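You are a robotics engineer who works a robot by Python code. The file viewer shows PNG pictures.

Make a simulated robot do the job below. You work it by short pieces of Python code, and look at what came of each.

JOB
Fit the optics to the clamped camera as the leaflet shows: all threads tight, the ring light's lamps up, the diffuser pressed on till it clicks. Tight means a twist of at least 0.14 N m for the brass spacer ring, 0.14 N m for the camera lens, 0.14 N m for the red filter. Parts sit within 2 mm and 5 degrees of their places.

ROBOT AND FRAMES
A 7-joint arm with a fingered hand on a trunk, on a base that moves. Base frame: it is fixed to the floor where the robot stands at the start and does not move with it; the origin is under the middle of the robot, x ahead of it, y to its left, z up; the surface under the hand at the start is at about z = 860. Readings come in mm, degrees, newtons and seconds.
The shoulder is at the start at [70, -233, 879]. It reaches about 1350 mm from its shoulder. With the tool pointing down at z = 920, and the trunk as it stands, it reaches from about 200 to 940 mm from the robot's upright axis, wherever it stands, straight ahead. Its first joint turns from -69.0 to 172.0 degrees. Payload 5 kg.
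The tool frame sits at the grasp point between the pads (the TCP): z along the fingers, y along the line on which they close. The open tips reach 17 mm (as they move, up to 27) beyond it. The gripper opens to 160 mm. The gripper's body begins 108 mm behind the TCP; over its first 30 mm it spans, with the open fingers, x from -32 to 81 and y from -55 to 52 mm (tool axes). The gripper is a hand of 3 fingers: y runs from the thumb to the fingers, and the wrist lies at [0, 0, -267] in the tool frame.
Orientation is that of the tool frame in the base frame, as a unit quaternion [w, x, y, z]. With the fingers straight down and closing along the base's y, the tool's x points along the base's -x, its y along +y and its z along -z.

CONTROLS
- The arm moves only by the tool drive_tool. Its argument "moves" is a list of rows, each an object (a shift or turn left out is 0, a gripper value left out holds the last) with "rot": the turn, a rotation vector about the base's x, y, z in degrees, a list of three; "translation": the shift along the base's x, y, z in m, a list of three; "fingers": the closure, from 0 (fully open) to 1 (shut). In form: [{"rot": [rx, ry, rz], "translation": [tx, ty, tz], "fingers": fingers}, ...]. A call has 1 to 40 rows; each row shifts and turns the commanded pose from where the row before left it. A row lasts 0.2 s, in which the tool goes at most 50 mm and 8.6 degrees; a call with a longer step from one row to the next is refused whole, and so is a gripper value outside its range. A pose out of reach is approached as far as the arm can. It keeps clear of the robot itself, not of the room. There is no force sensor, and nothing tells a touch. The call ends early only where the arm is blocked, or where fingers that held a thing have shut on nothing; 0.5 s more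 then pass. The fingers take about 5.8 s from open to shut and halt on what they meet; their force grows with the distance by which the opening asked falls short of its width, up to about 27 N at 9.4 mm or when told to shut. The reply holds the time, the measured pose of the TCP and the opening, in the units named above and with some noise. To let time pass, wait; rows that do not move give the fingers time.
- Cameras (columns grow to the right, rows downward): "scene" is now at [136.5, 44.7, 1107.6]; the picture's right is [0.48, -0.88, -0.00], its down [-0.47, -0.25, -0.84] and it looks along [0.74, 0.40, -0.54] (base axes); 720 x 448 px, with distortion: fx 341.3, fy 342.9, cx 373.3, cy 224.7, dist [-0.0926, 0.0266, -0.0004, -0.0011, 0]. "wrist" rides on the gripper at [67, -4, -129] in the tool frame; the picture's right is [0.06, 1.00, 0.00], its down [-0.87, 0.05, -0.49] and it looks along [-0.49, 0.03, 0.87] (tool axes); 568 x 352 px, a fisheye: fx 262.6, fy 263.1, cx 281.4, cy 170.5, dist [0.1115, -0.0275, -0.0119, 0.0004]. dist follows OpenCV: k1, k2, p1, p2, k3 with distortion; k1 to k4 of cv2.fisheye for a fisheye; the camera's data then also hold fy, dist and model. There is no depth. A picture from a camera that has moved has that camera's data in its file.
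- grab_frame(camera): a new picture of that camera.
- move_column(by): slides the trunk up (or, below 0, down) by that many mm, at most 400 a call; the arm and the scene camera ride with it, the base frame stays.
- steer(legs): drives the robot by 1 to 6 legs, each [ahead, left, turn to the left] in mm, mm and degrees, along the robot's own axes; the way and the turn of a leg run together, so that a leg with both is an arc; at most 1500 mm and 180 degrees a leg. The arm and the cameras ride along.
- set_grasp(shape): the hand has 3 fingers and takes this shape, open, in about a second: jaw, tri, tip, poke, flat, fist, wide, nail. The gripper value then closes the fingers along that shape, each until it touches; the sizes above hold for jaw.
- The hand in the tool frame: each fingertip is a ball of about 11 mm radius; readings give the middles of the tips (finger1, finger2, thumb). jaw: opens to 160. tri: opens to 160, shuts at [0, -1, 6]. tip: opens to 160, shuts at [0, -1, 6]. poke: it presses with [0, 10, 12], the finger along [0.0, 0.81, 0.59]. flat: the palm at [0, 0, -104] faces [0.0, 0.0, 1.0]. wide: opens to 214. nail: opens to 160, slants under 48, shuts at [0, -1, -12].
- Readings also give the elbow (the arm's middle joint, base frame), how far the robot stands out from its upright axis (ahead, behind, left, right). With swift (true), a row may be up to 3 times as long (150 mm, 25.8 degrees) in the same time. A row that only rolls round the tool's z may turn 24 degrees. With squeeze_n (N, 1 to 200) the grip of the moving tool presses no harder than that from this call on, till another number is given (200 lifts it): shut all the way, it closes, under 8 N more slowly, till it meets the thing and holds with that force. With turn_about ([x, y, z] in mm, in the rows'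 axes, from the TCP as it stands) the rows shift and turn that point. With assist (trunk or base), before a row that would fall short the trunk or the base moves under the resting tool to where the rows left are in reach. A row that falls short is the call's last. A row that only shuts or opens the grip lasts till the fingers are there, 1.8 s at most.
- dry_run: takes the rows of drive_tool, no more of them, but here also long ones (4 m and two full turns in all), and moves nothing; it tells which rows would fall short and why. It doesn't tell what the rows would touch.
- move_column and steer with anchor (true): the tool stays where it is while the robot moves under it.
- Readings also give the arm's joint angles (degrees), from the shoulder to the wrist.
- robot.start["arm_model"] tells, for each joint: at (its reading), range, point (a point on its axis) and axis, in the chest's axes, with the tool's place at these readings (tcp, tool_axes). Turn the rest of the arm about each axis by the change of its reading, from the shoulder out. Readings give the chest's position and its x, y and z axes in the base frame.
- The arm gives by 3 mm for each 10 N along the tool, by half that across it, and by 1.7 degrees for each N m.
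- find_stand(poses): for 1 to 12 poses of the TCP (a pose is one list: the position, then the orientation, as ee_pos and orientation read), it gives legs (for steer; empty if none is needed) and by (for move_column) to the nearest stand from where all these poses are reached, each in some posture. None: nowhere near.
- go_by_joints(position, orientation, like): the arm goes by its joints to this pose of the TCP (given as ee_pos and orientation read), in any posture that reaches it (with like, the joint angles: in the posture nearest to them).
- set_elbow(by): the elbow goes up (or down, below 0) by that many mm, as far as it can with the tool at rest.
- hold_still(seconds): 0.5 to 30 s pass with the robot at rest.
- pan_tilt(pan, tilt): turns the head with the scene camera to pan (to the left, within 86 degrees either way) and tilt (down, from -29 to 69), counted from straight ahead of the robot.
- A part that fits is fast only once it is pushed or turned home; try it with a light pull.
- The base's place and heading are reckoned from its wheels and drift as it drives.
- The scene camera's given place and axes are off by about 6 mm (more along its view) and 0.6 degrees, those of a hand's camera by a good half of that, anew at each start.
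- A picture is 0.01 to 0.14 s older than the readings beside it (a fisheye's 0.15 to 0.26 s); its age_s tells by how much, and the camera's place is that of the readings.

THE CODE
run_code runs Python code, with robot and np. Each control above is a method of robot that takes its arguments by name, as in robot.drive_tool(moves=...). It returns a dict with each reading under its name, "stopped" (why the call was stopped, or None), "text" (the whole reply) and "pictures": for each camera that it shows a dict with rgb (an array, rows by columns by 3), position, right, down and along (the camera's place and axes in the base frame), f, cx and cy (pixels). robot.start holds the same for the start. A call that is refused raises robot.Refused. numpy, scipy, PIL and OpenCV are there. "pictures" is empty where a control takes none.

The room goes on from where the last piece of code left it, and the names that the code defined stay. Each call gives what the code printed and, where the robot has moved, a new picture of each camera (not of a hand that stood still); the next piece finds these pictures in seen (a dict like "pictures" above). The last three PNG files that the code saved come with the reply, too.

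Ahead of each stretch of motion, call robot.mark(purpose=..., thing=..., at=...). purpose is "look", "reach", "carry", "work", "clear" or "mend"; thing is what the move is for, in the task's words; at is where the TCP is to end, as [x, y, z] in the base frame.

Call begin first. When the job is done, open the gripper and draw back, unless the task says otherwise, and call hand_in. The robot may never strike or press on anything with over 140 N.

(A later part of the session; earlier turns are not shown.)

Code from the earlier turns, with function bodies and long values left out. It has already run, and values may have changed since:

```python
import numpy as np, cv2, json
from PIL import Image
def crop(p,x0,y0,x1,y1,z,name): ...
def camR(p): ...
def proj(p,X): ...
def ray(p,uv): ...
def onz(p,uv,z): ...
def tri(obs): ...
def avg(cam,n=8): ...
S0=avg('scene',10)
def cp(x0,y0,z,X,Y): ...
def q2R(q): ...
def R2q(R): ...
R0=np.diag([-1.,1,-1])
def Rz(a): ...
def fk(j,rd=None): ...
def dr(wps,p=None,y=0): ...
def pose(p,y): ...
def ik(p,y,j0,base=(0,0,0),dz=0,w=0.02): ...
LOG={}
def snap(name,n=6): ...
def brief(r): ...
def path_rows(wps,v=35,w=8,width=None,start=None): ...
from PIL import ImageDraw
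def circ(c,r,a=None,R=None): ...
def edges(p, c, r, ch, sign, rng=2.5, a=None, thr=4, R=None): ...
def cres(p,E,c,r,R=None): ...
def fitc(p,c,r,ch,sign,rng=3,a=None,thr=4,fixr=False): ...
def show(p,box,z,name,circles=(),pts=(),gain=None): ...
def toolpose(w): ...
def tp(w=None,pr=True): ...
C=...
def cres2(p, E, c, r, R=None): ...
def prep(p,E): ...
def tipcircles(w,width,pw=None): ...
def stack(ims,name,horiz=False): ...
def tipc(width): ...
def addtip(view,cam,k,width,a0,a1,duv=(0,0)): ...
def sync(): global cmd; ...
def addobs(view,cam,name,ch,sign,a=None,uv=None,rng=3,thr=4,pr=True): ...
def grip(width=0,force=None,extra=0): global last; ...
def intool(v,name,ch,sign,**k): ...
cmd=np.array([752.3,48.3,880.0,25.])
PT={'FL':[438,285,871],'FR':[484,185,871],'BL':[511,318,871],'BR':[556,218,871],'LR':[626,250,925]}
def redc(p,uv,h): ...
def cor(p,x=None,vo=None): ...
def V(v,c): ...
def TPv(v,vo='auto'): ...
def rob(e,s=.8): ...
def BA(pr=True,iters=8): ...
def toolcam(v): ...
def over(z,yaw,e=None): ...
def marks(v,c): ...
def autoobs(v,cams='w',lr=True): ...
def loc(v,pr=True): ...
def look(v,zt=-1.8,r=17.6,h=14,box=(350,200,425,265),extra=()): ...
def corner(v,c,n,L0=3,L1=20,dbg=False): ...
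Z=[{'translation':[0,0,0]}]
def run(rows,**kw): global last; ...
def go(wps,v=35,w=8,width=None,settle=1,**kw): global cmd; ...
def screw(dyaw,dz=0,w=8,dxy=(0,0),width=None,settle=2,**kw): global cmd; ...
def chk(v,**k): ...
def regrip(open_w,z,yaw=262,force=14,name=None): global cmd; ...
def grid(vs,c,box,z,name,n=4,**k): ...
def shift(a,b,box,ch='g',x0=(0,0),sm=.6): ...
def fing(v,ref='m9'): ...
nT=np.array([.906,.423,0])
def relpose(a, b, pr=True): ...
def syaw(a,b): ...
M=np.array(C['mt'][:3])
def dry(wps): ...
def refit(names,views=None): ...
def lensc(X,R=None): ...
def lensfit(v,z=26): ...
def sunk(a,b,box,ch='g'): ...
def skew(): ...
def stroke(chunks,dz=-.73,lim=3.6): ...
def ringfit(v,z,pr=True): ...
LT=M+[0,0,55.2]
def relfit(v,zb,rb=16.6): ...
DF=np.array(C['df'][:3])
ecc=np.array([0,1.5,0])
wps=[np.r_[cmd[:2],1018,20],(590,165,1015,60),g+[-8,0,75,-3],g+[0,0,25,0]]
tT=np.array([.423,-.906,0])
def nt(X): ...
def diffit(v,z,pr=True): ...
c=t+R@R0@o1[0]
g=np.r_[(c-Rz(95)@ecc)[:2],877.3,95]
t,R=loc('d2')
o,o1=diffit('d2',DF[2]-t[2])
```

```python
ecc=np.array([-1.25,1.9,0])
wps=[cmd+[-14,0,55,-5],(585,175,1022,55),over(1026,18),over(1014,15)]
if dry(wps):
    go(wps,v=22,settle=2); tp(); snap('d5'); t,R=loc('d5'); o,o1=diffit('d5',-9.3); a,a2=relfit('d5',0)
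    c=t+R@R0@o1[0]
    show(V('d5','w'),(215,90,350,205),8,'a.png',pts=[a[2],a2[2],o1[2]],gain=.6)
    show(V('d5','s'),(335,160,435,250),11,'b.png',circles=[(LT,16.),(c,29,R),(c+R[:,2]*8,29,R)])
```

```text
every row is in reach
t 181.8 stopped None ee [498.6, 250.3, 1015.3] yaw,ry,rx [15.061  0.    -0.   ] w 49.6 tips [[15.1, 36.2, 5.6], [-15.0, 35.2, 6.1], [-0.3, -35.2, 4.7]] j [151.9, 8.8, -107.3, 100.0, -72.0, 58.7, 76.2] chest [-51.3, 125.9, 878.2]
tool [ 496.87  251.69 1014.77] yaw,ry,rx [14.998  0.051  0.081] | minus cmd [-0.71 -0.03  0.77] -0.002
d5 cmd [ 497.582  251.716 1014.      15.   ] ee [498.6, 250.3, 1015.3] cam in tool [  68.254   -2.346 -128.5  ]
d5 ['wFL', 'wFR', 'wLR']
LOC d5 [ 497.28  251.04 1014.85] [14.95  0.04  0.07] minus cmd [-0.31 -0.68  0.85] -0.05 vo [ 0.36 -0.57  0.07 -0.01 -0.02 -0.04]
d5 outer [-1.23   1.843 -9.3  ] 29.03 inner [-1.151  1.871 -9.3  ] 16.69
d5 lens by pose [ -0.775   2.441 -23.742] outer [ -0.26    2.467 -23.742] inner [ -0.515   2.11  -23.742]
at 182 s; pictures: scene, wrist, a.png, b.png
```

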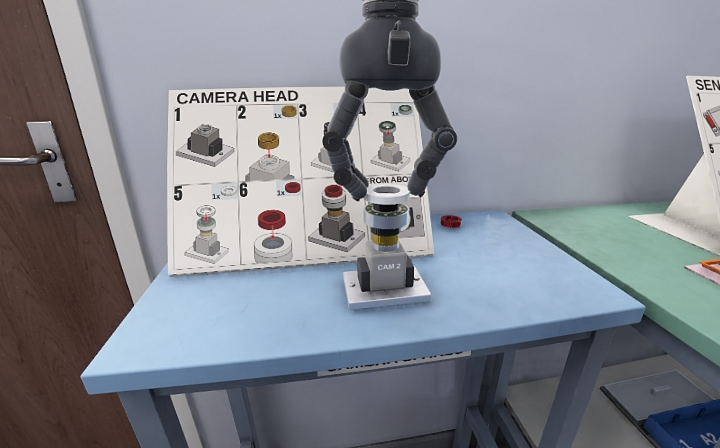

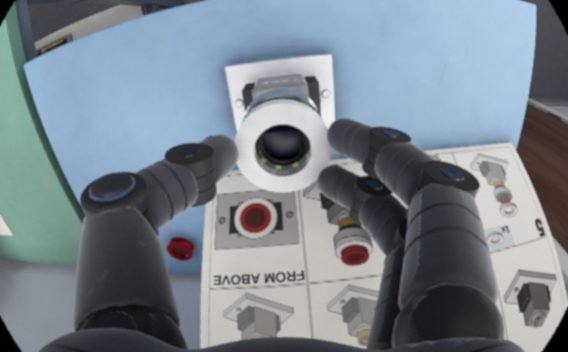

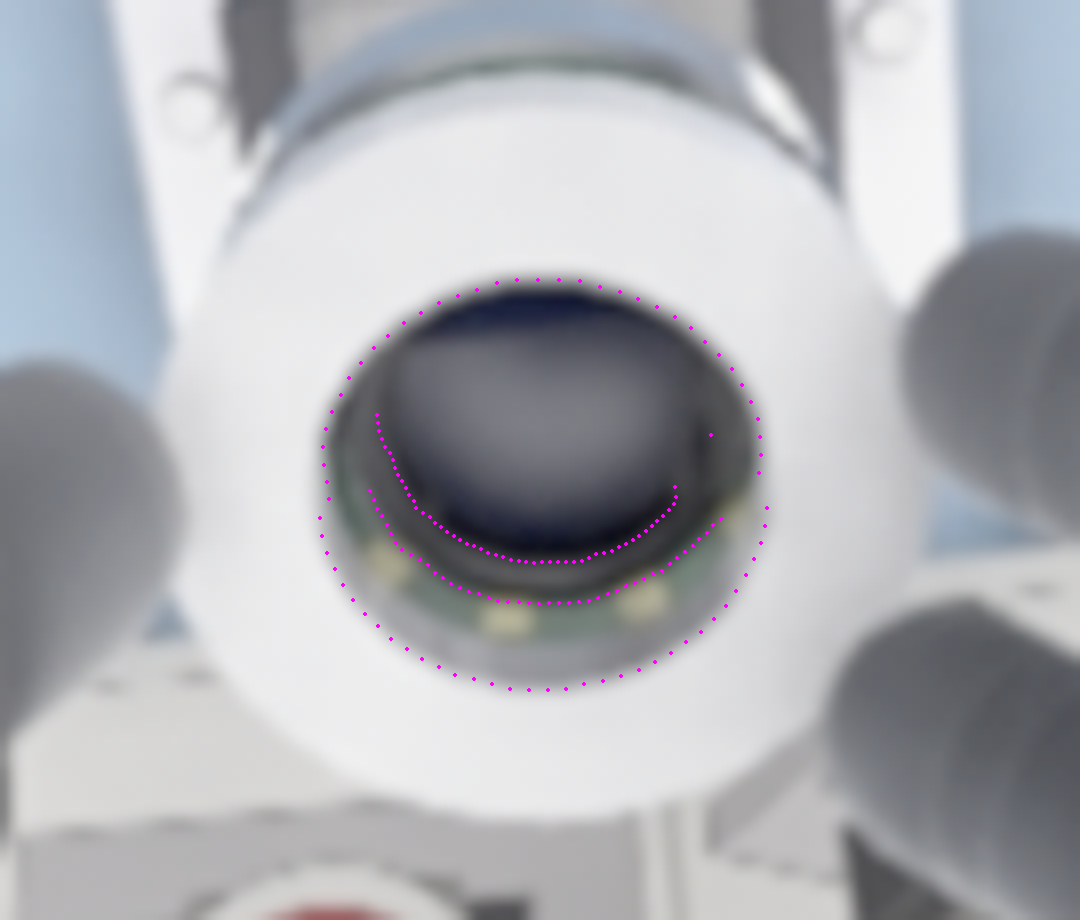

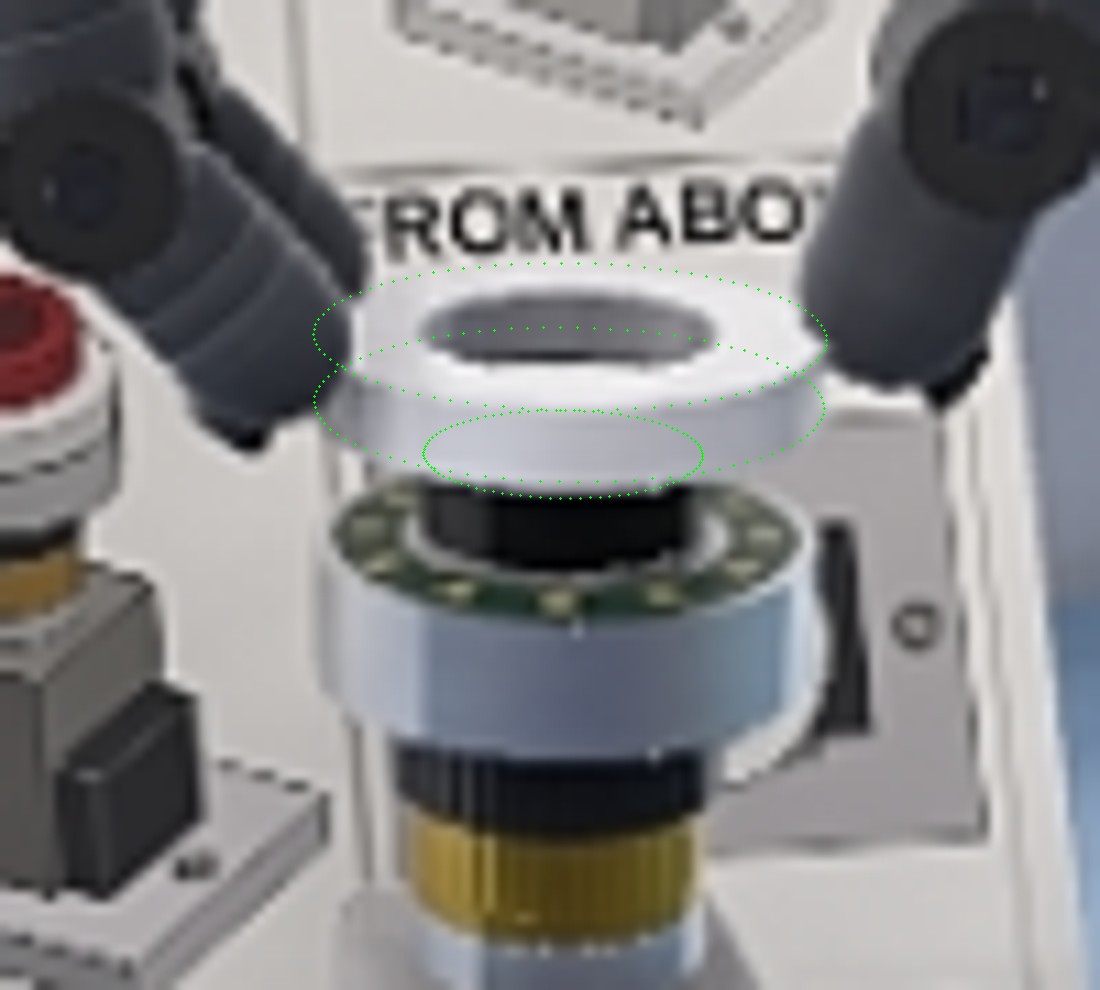

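```python
cmd[:3]=TPv('d5')[0]; d=np.r_[Rz(15)@np.array([.55,.4,0]),0]
go([cmd+d+[0,0,-5,0]],v=3,settle=2); snap('d6'); t,R=loc('d6'); o,o1=diffit('d6',-9.3); a,a2=relfit('d6',0)
e=((R0@R.T@(LT-t)+a[0]+a2[0])/3-o1[0])*[1,1,0]; print('err',e)
if np.linalg.norm(e)<1.5:
    cmd[:3]=t; d=np.r_[Rz(15)@e*.8,0]
    go([cmd+d+[0,0,-.5,0],np.r_[(cmd+d)[:2],1003.5,15]],v=2.5,settle=2); snap('d7'); t,R=loc('d7'); o,o1=diffit('d7',-9.3); v='d7'
else: v='d6'
show(V(v,'w'),(215,90,350,205),6,'a.png',gain=.6)
show(V(v,'s'),(335,170,435,250),11,'b.png');
```

```text
t 183.1 stopped None ee [499.6, 251.9, 1009.4] yaw,ry,rx [15.174  0.    -0.   ] w 49.6 tips [[15.1, 36.2, 5.6], [-15.0, 35.2, 6.1], [-0.3, -35.2, 4.7]] j [151.4, 8.8, -107.2, 100.2, -71.8, 58.2, 76.5] chest [-51.2, 126.0, 878.1]
d6 cmd [ 497.704  251.57  1009.853   15.   ] ee [499.6, 251.9, 1009.4] cam in tool [  67.414   -3.682 -128.7  ]
d6 ['wFL', 'wFR', 'wLR']
LOC d6 [ 498.6   252.43 1009.29] [15.12  0.11  0.06] minus cmd [ 0.89  0.86 -0.56] 0.12 vo [-0.3   0.26  0.29  0.02  0.   -0.01]
d6 outer [-1.226  1.784 -9.3  ] 29.02 inner [-1.179  1.865 -9.3  ] 16.67
d6 lens by pose [ -2.384   1.451 -18.182] outer [ -0.7     0.674 -18.182] inner [ -2.024   1.365 -18.182]
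err [-0.524 -0.702 -0.   ]
t 184.6 stopped None ee [499.9, 250.0, 1004.0] yaw,ry,rx [15.174  0.015  0.114] w 49.6 tips [[15.1, 36.2, 5.6], [-15.0, 35.2, 6.1], [-0.3, -35.2, 4.7]] j [151.0, 9.0, -107.0, 100.7, -71.6, 57.7, 77.0] chest [-51.3, 126.0, 878.1]
d7 cmd [ 498.337  251.78  1003.5     15.   ] ee [499.9, 250.0, 1004.0] cam in tool [  67.303   -1.994 -130.322]
d7 ['wFL', 'wFR', 'wLR']
LOC d7 [ 498.65  251.49 1004.85] [15.05  0.06  0.07] minus cmd [ 0.32 -0.29  1.35] 0.05 vo [-0.37 -0.13 -0.41 -0.    0.02 -0.  ]
d7 outer [-1.498  1.755 -9.3  ] 28.73 inner [-1.489  1.925 -9.3  ] 16.55
at 185 s; pictures: scene, wrist, a.png, b.png
```

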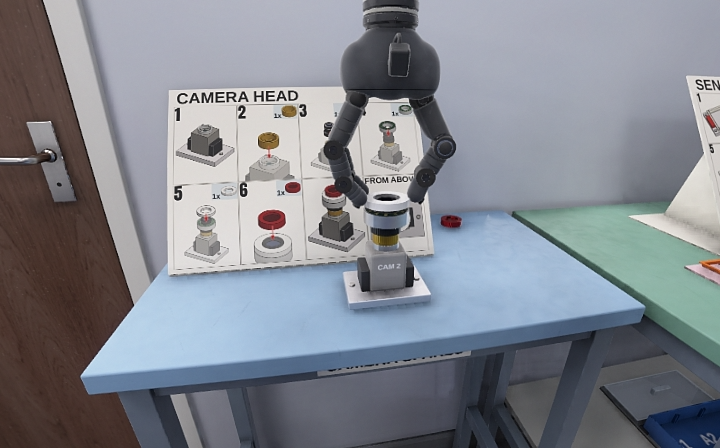

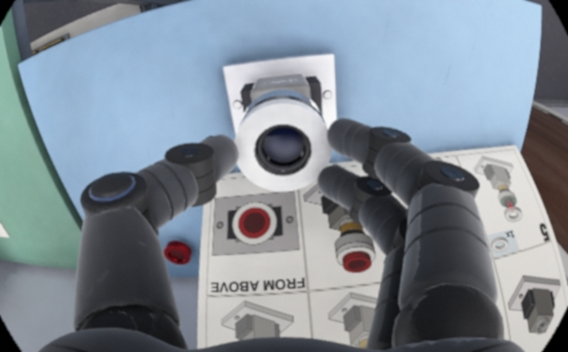

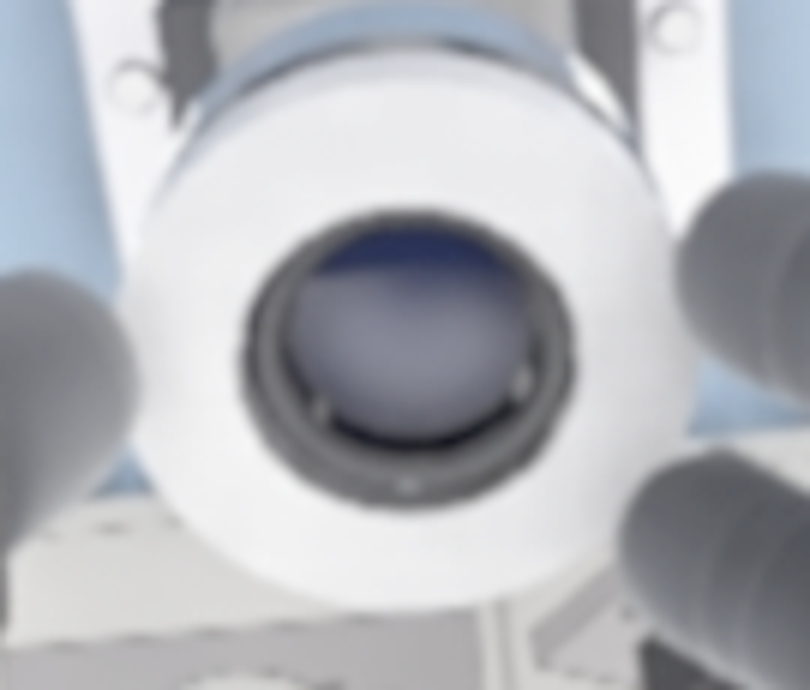

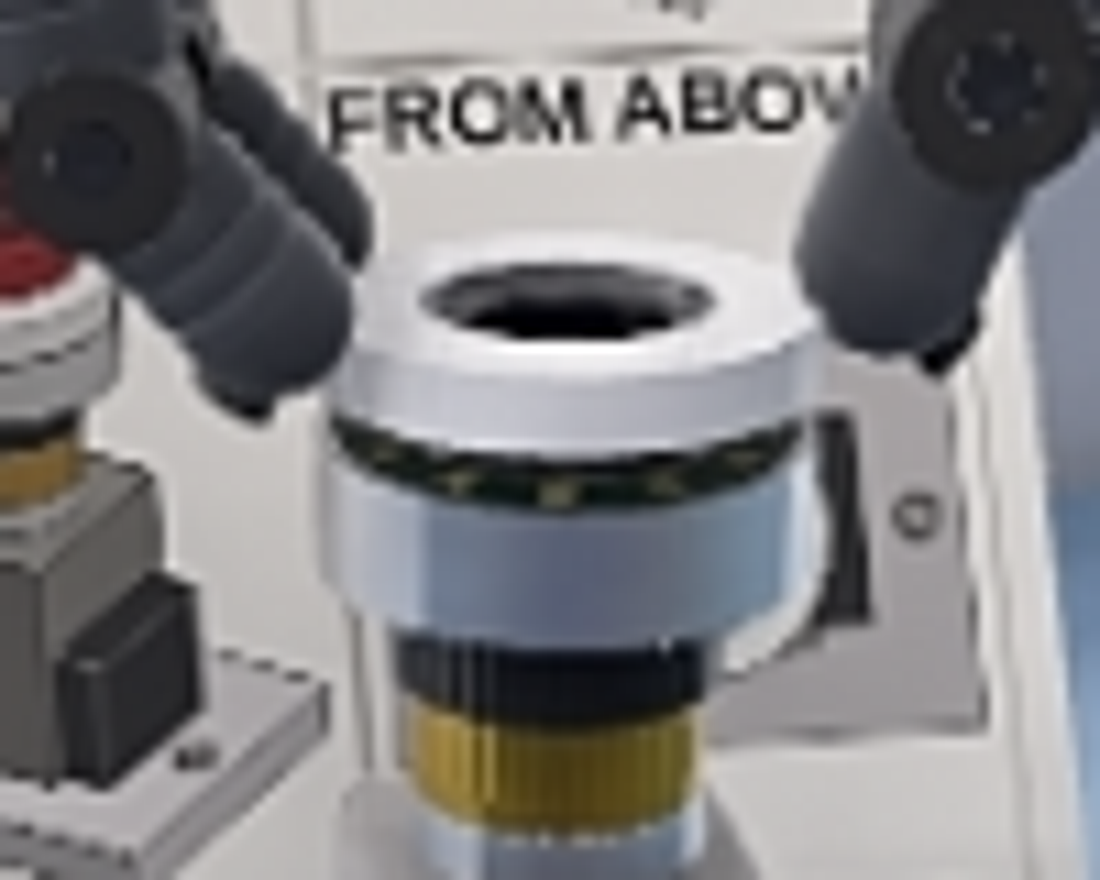

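```python
robot.mark(purpose='work',thing='diffuser: press it on',at=[498,251,997])
cmd[:3]=TPv('d7')[0]
go([np.r_[cmd[0]-.5,cmd[1],996.3,15]],v=2.5,settle=2); snap('d8'); t,R=loc('d8'); o,o1=diffit('d8',-9.3); v='d8'
c=M+[0,0,44.8]
show(V(v,'w'),(215,90,350,205),6,'a.png',gain=.6)
show(V(v,'s'),(335,170,435,250),11,'b.png',circles=[(c,29),(c+[0,0,8],29)]);
```

```text
t 186.3 stopped None ee [498.8, 250.6, 997.5] yaw,ry,rx [15.174 -0.098  0.129] w 49.6 tips [[15.1, 36.2, 5.6], [-14.7, 34.4, 6.1], [-0.2, -35.5, 5.0]] j [150.3, 9.2, -106.5, 101.3, -71.3, 56.9, 77.9] chest [-51.4, 125.9, 878.2]
d8 cmd [498.152 251.488 996.3    15.   ] ee [498.8, 250.6, 997.5] cam in tool [  67.87    -2.013 -129.756]
d8 ['wFL', 'wFR', 'wLR']
LOC d8 [497.72 252.32 998.46] [15.13  0.02  0.08] minus cmd [-0.43  0.84  2.16] 0.13 vo [ 0.53  0.2   0.35  0.03 -0.03 -0.05]
d8 outer [-0.567  1.827 -9.3  ] 29.32 inner [-0.562  1.688 -9.3  ] 16.88
at 186 s; pictures: scene, wrist, a.png, b.png
```

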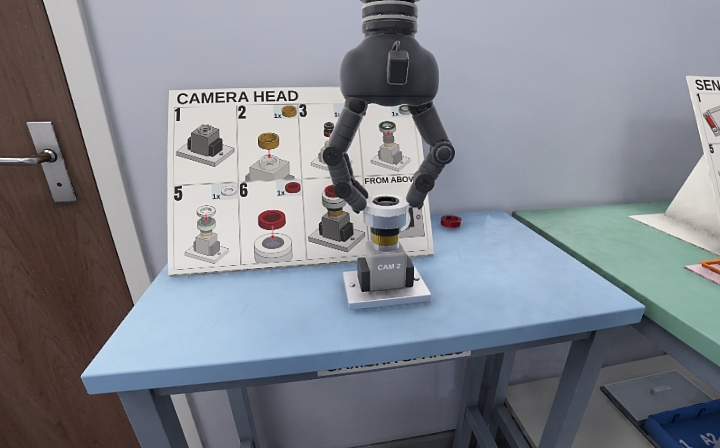

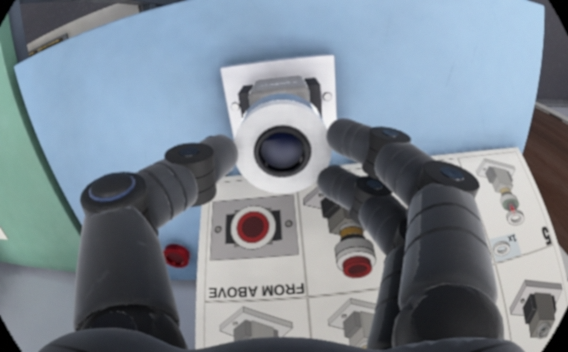

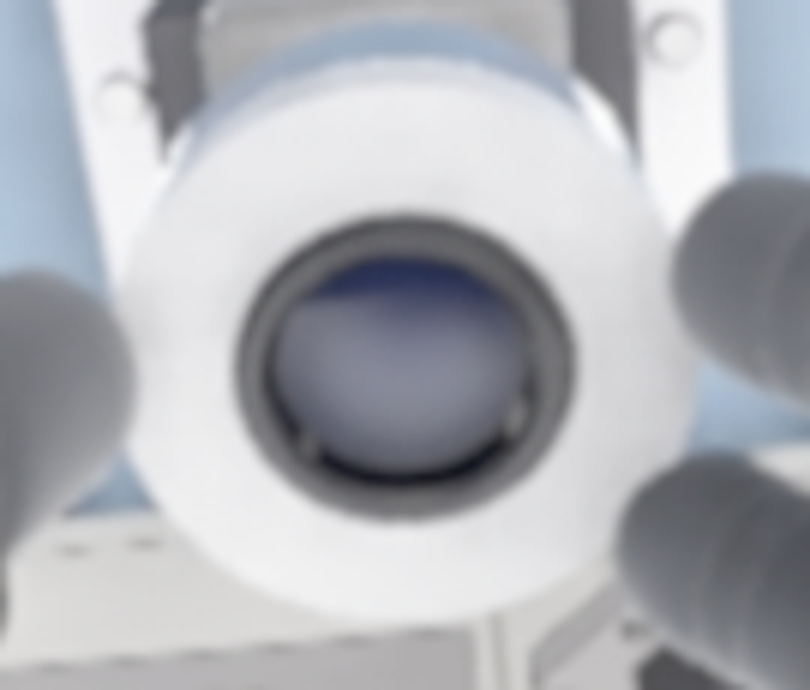

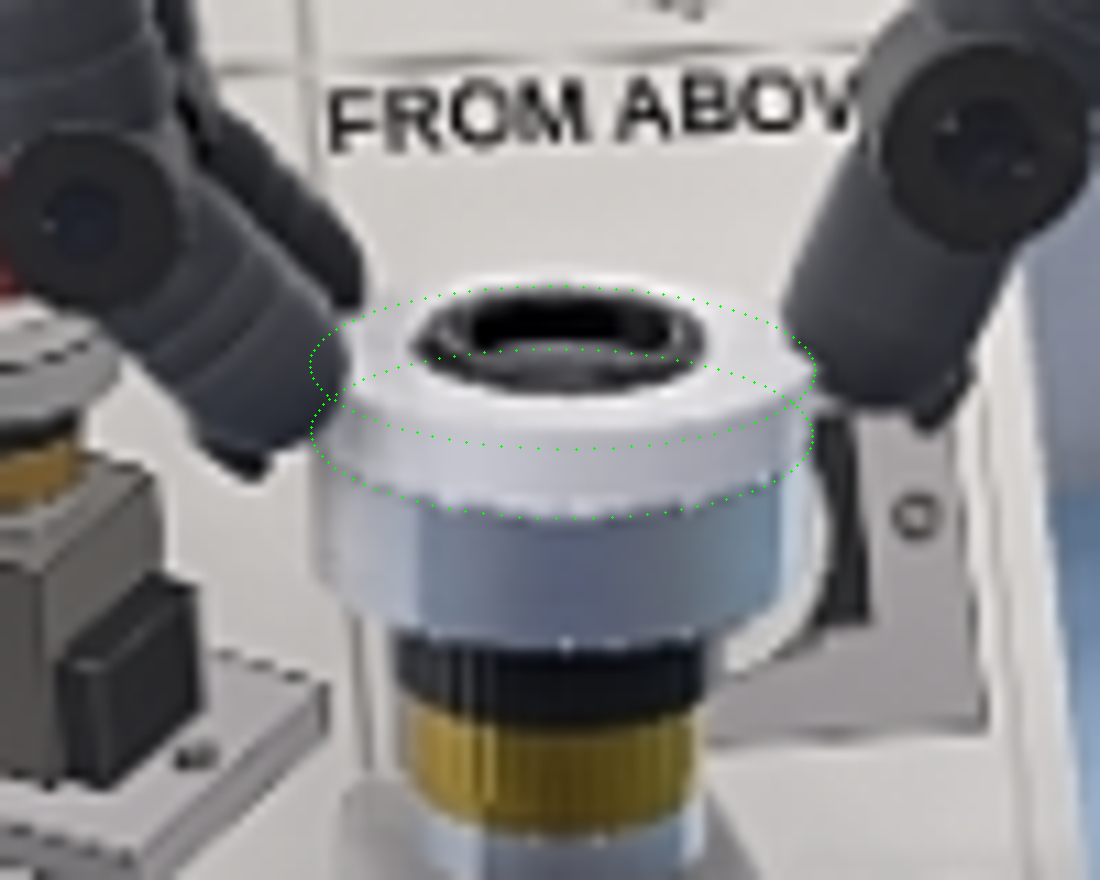

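```python
cmd[2]-=5
run([{'fingers':1.0}]+[{'translation':[0,0,-.00125]}]*4+Z*2,squeeze_n=18); snap('d9'); t,R=loc('d9'); o,o1=diffit('d9',-9.3); v='d9'
sunk('d8','d9',(374,204,400,212))
grid(['d8','d9'],'w',(215,90,350,205),5.5,'a.png',gain=.8)
grid(['d8','d9'],'s',(350,182,422,240),11,'b.png',circles=[(c+[0,0,8],29)]);
```

```text
t 187.8 stopped None ee [497.3, 251.2, 995.7] yaw,ry,rx [15.174 -0.212  0.144] w 49.1 tips [[15.1, 35.0, 6.2], [-14.7, 34.4, 6.1], [0.2, -34.2, 5.0]] j [150.2, 9.3, -106.4, 101.5, -71.3, 56.6, 78.1] chest [-51.8, 125.8, 878.3]
d9 cmd [498.152 251.488 991.3    15.   ] ee [497.3, 251.2, 995.7] cam in tool [  65.827   -5.018 -130.187]
d9 ['wFL', 'wFR', 'wLR']
LOC d9 [497.73 252.   997.56] [15.05 -0.05  0.22] minus cmd [-0.42  0.52  6.26] 0.05 vo [-0.65  1.44  0.81  0.08  0.01 -0.  ]
d9 outer [-1.403  2.078 -9.3  ] 30.54 inner [-0.133  1.889 -9.3  ] 16.96
d8 d9 sunk mm [-0.01  0.2 ] 0.08
at 188 s; pictures: scene, wrist, a.png, b.png
```

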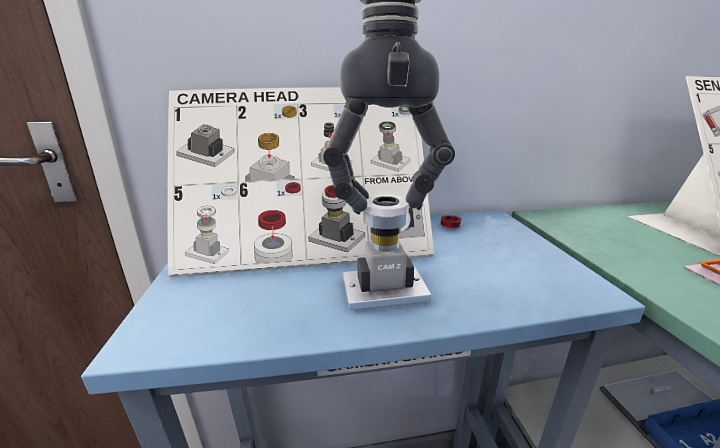

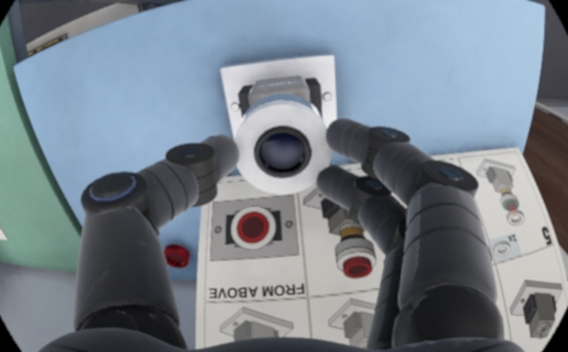

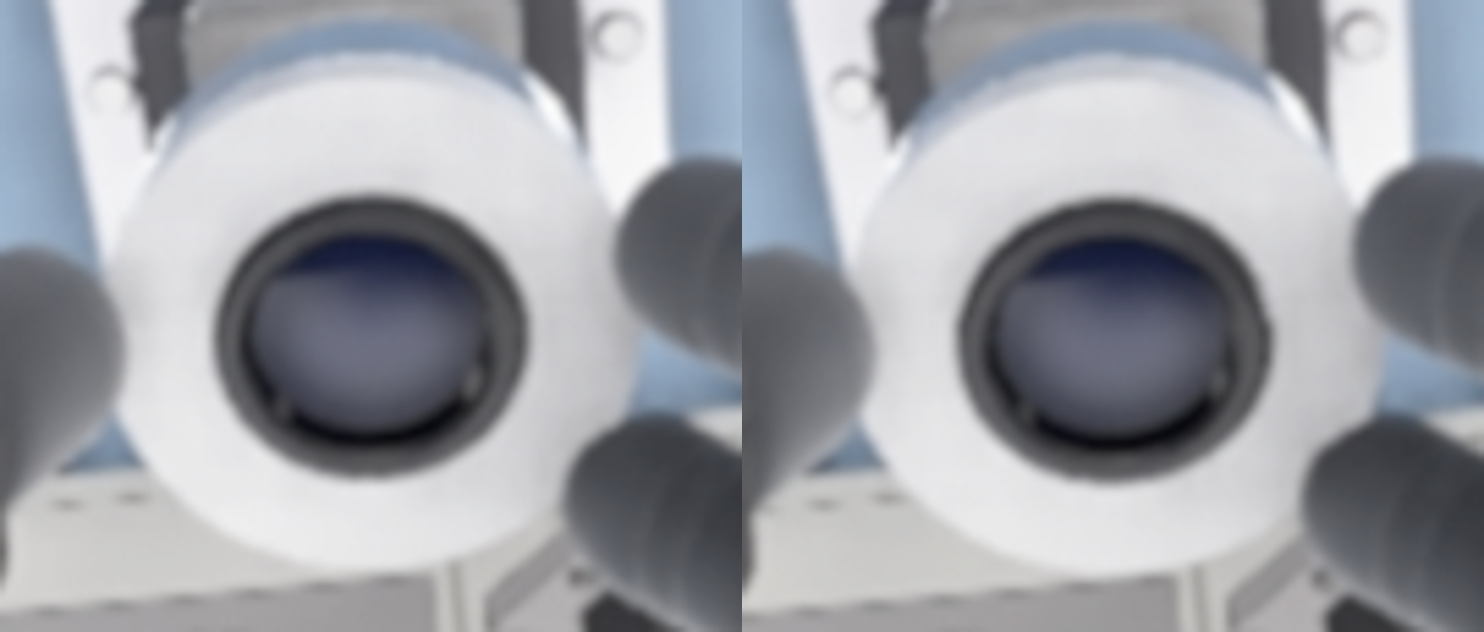

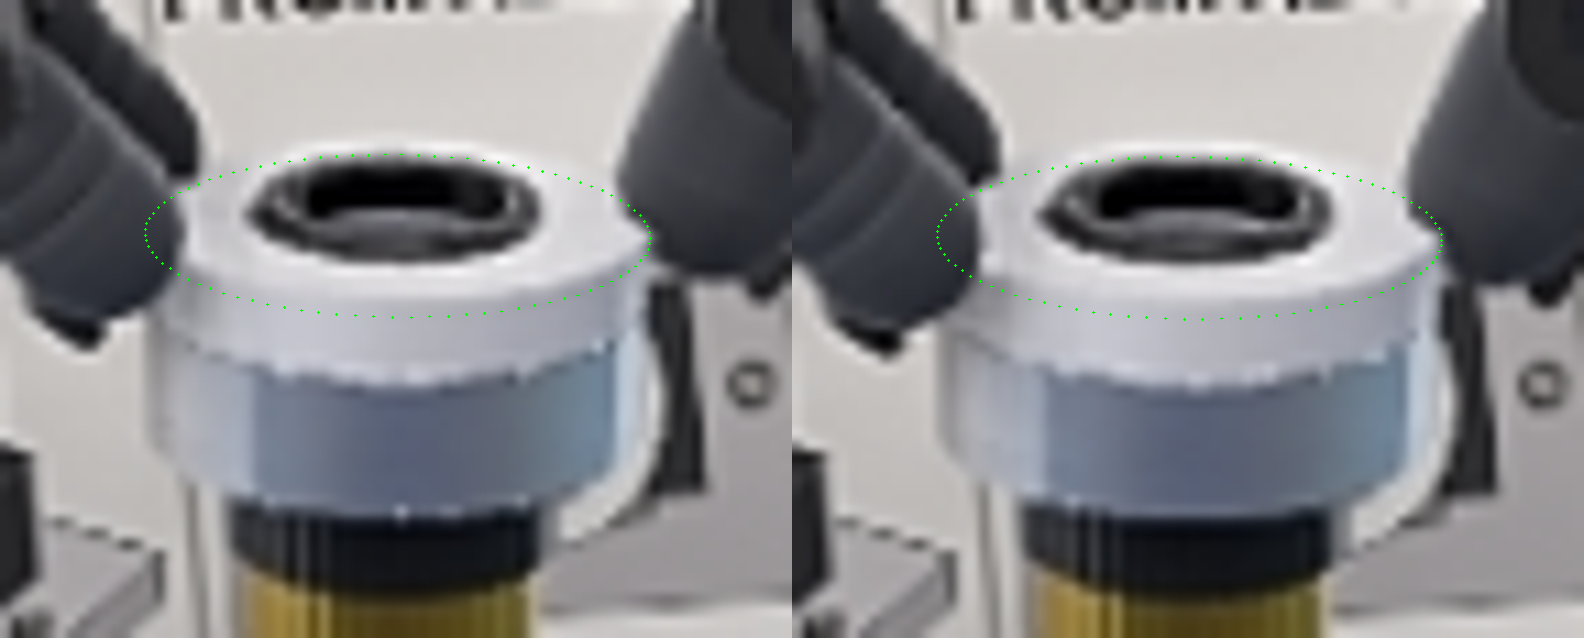

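```python
eu=np.array([.423,-.906,0]); ev=np.array([.906*.486,.423*.486,.874])
def rect(v,c,u0,u1,v0,v1,s=9):
    uu,vv=np.meshgrid(np.arange(u0,u1,1/s),np.arange(v1,v0,-1/s)); X=np.array(PT['LR'])+uu.reshape(-1,1)*eu+vv.reshape(-1,1)*ev
    p=V(v,c); uv=proj(p,X).astype(np.float32); a=cv2.remap(p['img'].astype(np.float32),uv[:,0].reshape(uu.shape),uv[:,1].reshape(uu.shape),cv2.INTER_CUBIC)
    a=a+1.0*(a-cv2.GaussianBlur(a,(0,0),s*.8)); return Image.fromarray(np.clip(a,0,255).astype(np.uint8))
stack([rect('m7','w',-150,-55,-20,85,8),rect('m6','w',-245,-145,-55,50,8)],'a.png',True)
stack([rect('m10','w',-150,-55,-20,85,8),rect('m10','w',-245,-145,-55,50,8)],'b.png',True)
for v in('d5','d7','d8','d9','d1'):
    print(v,LOG[v]['s']['img'][186:232,382:390].mean((1,2)).round(0).astype(int))
```

```text
d5 [169 101 106 106 108 105  55 218 237 234 229 199 185 187 187 186 186 193 137  10  10  13  13  13  11   7  92  74  69  59  72 107 102 102 102 102 101 100 101 101 102 104
 103  33  13  18]
d7 [204 204 204 205 203 224 233 211  71  82  77  33   6   2  22 247 238 231 203 188 190 189 189 190 201 120  24  40  41  42  61 105 102 101 101 101 101 101 100 101 101 103
 101  33  13  18]
d8 [203 203 203 204 205 206 207 208 219 222 128  32   3   4   6 114 102  73  66  81 221 220 218 191 185 186 186 186 185 195 179 114  99 103 103 102 102 101 101 102 102 103
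 109  35  13  19]
d9 [203 203 203 204 205 207 208 208 216 235 151  35   5   3   6 109 110  74  68  68 204 222 218 197 185 186 186 186 186 188 179 124  97 102 102 101 101 100 100 102 102 103
 110  36  12  18]
d1 [215 216 216 216 216 216 216 219 216 165  69   8   8   7 105 118  89 118  19  25  26  26  24  20  12 157 113 116 116  76 102 106 106 105 104 104 104 104 105 105 106 115
  50  13  19  20]
at 188 s; pictures: a.png, b.png
```

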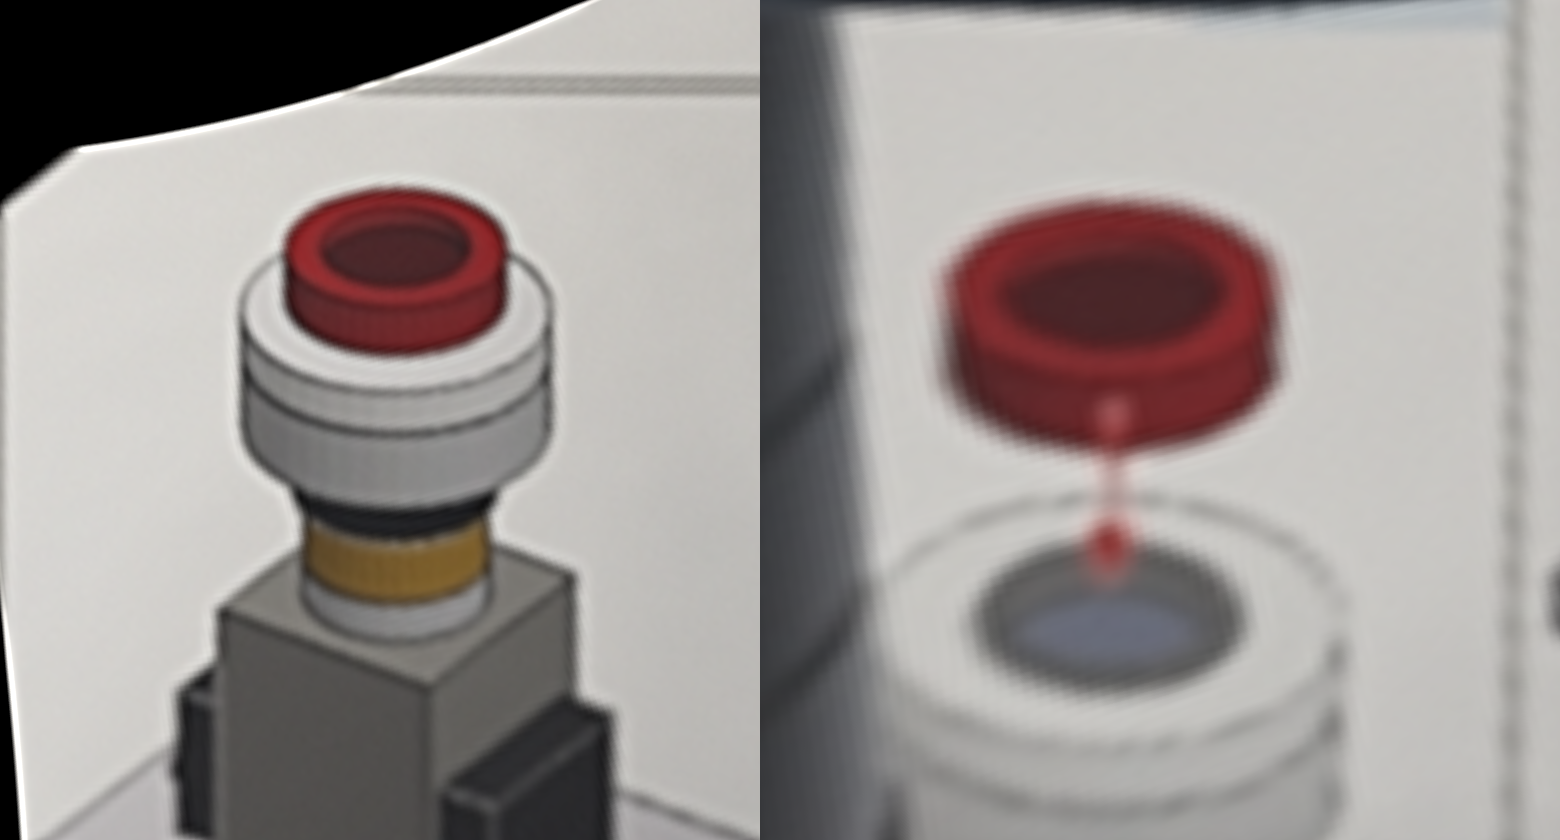

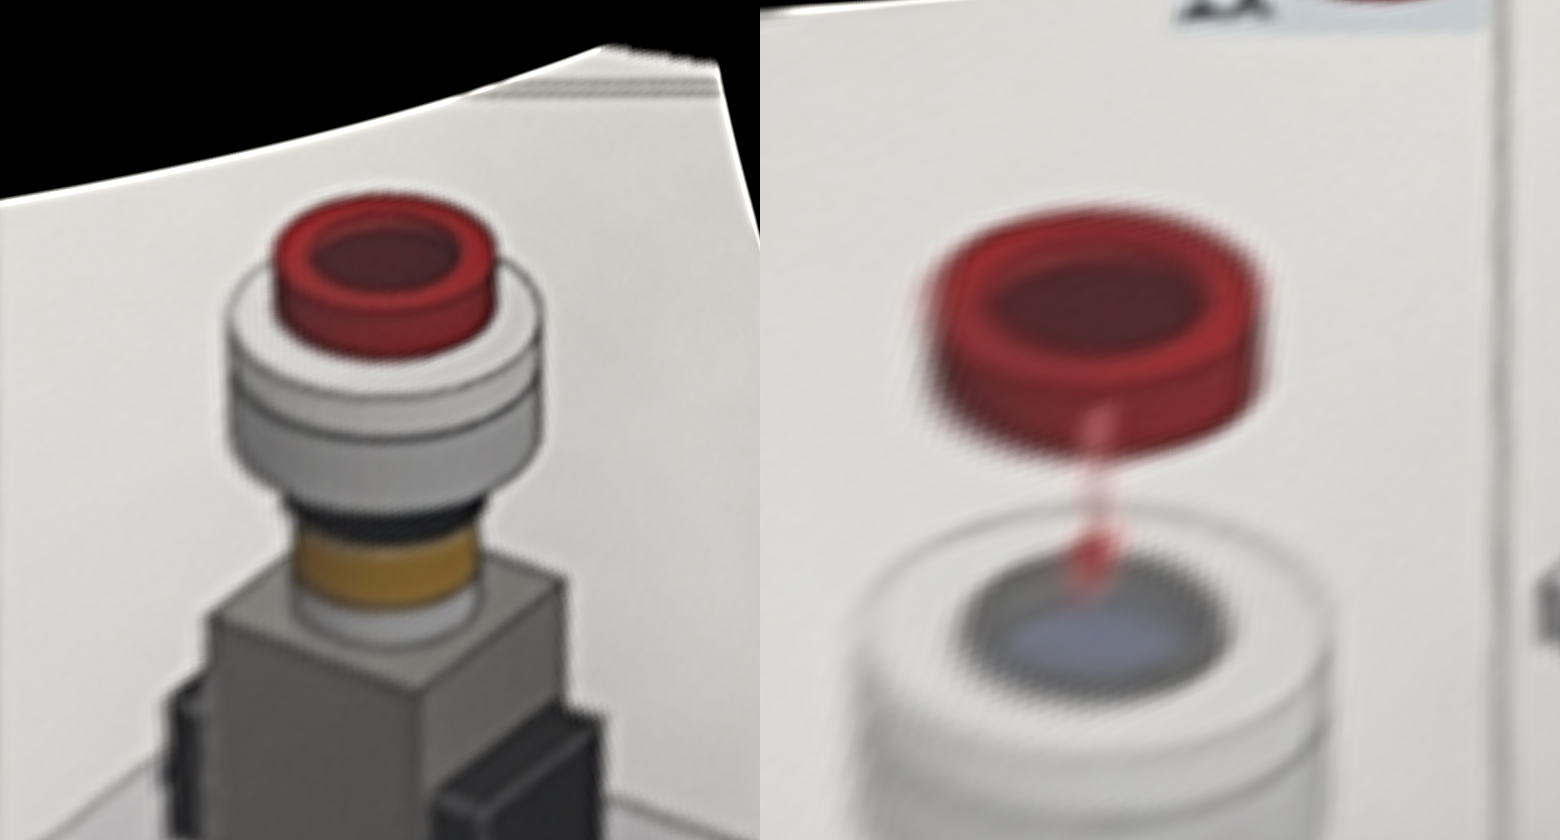

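```python
cmd[2]-=3
run([{'translation':[0,0,-.0015]}]*2+Z*2); snap('d10'); t,R=loc('d10'); sunk('d8','d10',(374,204,400,212))
robot.mark(purpose='work',thing='diffuser: light pull to check the click',at=[498,251,1001])
dz=1001.3-cmd[2]; cmd[2]+=dz
run([{'translation':[0,0,dz/6000]}]*6+Z*2,squeeze_n=12); snap('d11'); t,R=loc('d11'); sunk('d8','d11',(374,204,400,212)); sunk('d8','d11',(374,224,400,232))
grid(['d10','d11'],'w',(215,90,350,205),5.5,'a.png',gain=.8)
grid(['d10','d11'],'s',(350,182,422,245),11,'b.png');
```

```text
t 188.7 stopped None ee [499.2, 251.8, 996.7] yaw,ry,rx [15.175 -0.326  0.159] w 50.1 tips [[15.1, 34.7, 5.1], [-14.4, 33.3, 5.2], [0.2, -34.2, 5.0]] j [150.0, 9.4, -106.2, 101.6, -71.2, 56.4, 78.3] chest [-50.7, 125.4, 877.4]
d10 cmd [498.152 251.488 988.3    15.   ] ee [499.2, 251.8, 996.7] cam in tool [  68.549   -3.417 -129.633]
d10 ['wFL', 'wFR', 'wLR']
LOC d10 [497.55 252.33 996.81] [15.09 -0.09  0.26] minus cmd [-0.6   0.85  8.51] 0.09 vo [ 0.51  0.24 -0.28  0.03 -0.02 -0.04]
d8 d10 sunk mm [-0.13  0.34] 0.1
t 190.5 stopped None ee [499.3, 250.2, 1000.3] yaw,ry,rx [15.174  0.    -0.   ] w 48.0 tips [[14.7, 35.9, 6.1], [-14.8, 34.7, 5.4], [-0.2, -34.2, 6.1]] j [150.4, 9.2, -106.4, 101.1, -71.9, 57.1, 77.4] chest [-51.6, 125.7, 877.4]
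d11 cmd [ 498.152  251.488 1001.3     15.   ] ee [499.3, 250.2, 1000.3] cam in tool [  67.213   -3.323 -129.1  ]
d11 ['wFL', 'wFR', 'wLR']
LOC d11 [ 498.26  251.01 1000.3 ] [15.09  0.16  0.18] minus cmd [ 0.1  -0.48 -1.  ] 0.09 vo [-0.32 -0.11  0.01  0.    0.01 -0.01]
d8 d11 sunk mm [ 2.3  -0.71] 0.17
d8 d11 sunk mm [ 0.16 -0.75] 0.16
at 190 s; pictures: scene, wrist, a.png, b.png
```

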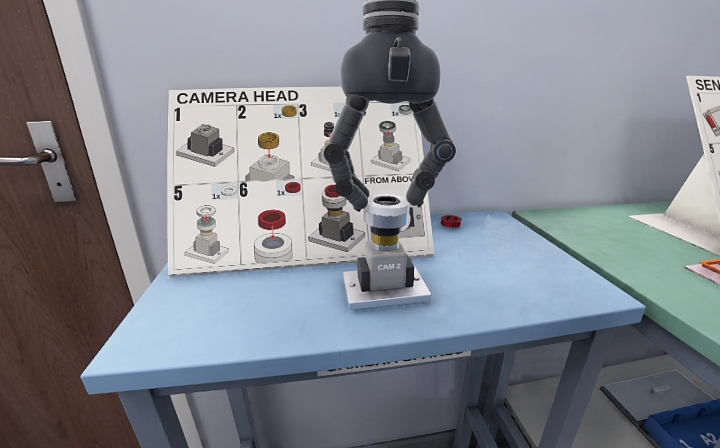

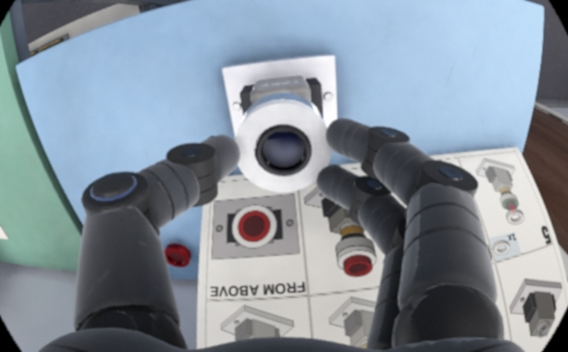

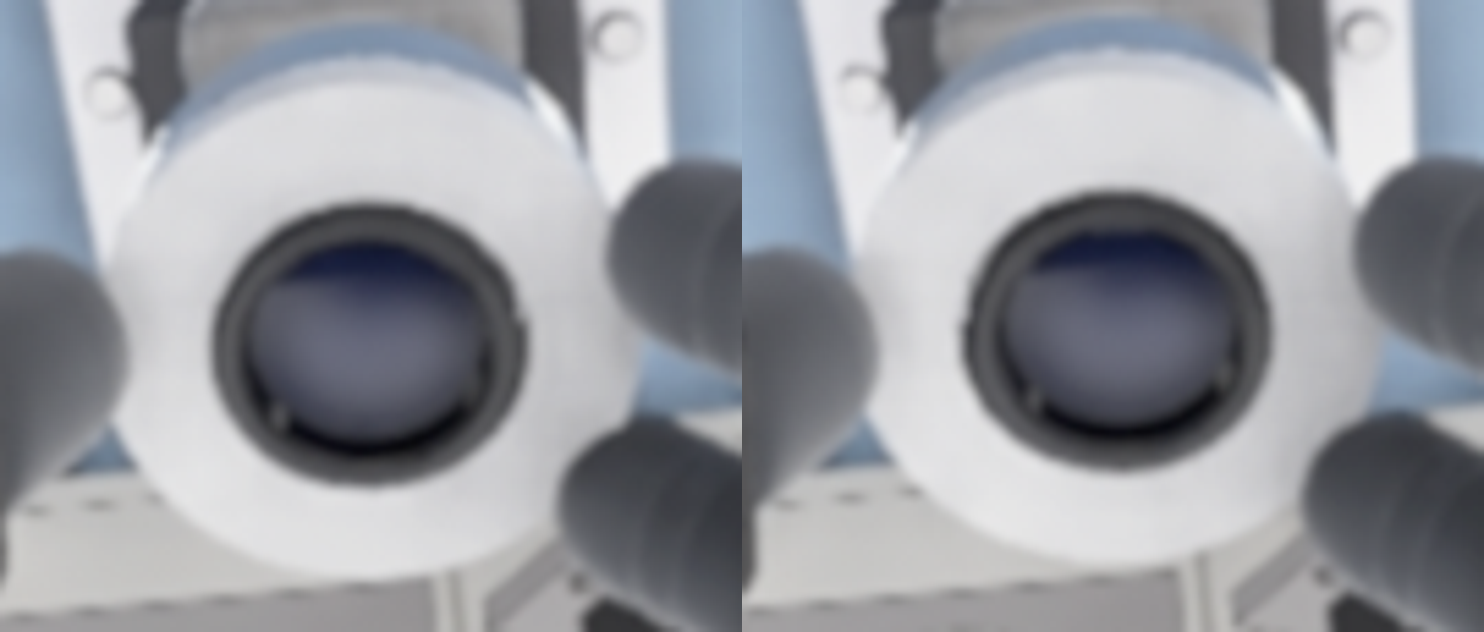

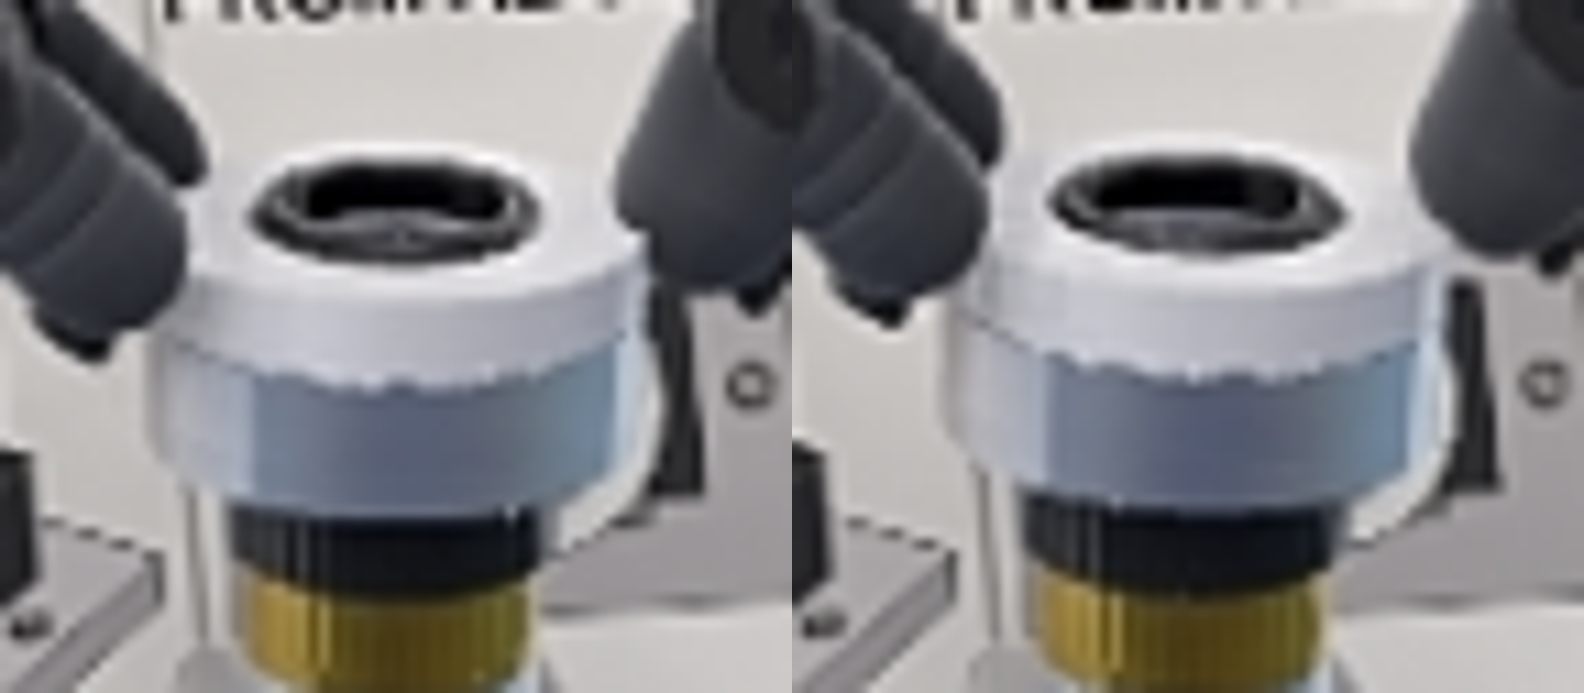

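```python
robot.mark(purpose='work',thing='diffuser and ring light: set back on the shoulder',at=[498,251,997])
cmd[2]-=4.5
run([{'translation':[0,0,-.0015]}]*3+Z*1); snap('d12'); loc('d12'); sunk('d8','d12',(374,224,400,232))
q=cor(S0)
crop(S0,240,330,540,448,5,'a.png')
crop(LOG['sp2']['w'],170,0,300,260,4,'b.png')
def handview(v,axis):
    # picture rectified onto the vertical plane through the tool axis, facing the scene camera
    t,R=TPv(v); p=V(v,'s'); d=t-p['position']; d[2]=0; d/=np.linalg.norm(d); e=np.array([d[1],-d[0],0]); s_=2.5
    uu,vv=np.meshgrid(np.arange(-110,110,1/s_),np.arange(290,-30,-1/s_)); X=t+uu.reshape(-1,1)*e+vv.reshape(-1,1)*np.array([0,0,1.])
    uv=proj(p,X).astype(np.float32); a=cv2.remap(p['rgb'],uv[:,0].reshape(uu.shape),uv[:,1].reshape(uu.shape),cv2.INTER_CUBIC)
    im=Image.fromarray(a); dr_=ImageDraw.Draw(im)
    for u in range(-100,101,20):
        for w_ in range(-20,290,20): dr_.ellipse([(u+110)*s_-1,(290-w_)*s_-1,(u+110)*s_+1,(290-w_)*s_+1],fill=(255,0,0) if u==0 or w_%100==0 else (0,255,0))
    print(v,'right = tool',(R.T@e).round(2)); return im
stack([handview('r7',1),handview('m24',0),handview('d2',0)],'c.png',True);
```

```text
t 191.3 stopped None ee [498.7, 249.6, 999.5] yaw,ry,rx [15.174 -0.129 -0.098] w 49.2 tips [[14.7, 35.9, 6.1], [-15.7, 34.7, 6.1], [0.5, -34.3, 4.1]] j [150.7, 9.2, -106.8, 101.3, -71.2, 57.1, 77.8] chest [-51.9, 125.6, 877.2]
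d12 cmd [498.152 251.488 996.8    15.   ] ee [498.7, 249.6, 999.5] cam in tool [  67.693   -3.526 -129.009]
d12 ['wFL', 'wFR', 'wLR']
LOC d12 [497.76 251.33 999.46] [15.13  0.03 -0.01] minus cmd [-0.4  -0.15  2.66] 0.13 vo [ 0.2   1.3   0.1   0.08 -0.01 -0.03]
d8 d12 sunk mm [0.25 0.11] 0.14
r7 right = tool [ 0.05 -1.   -0.01]
m24 right = tool [0.97 0.24 0.  ]
d2 right = tool [0.99 0.15 0.  ]
at 191 s; pictures: scene, wrist, a.png, b.png, c.png
```

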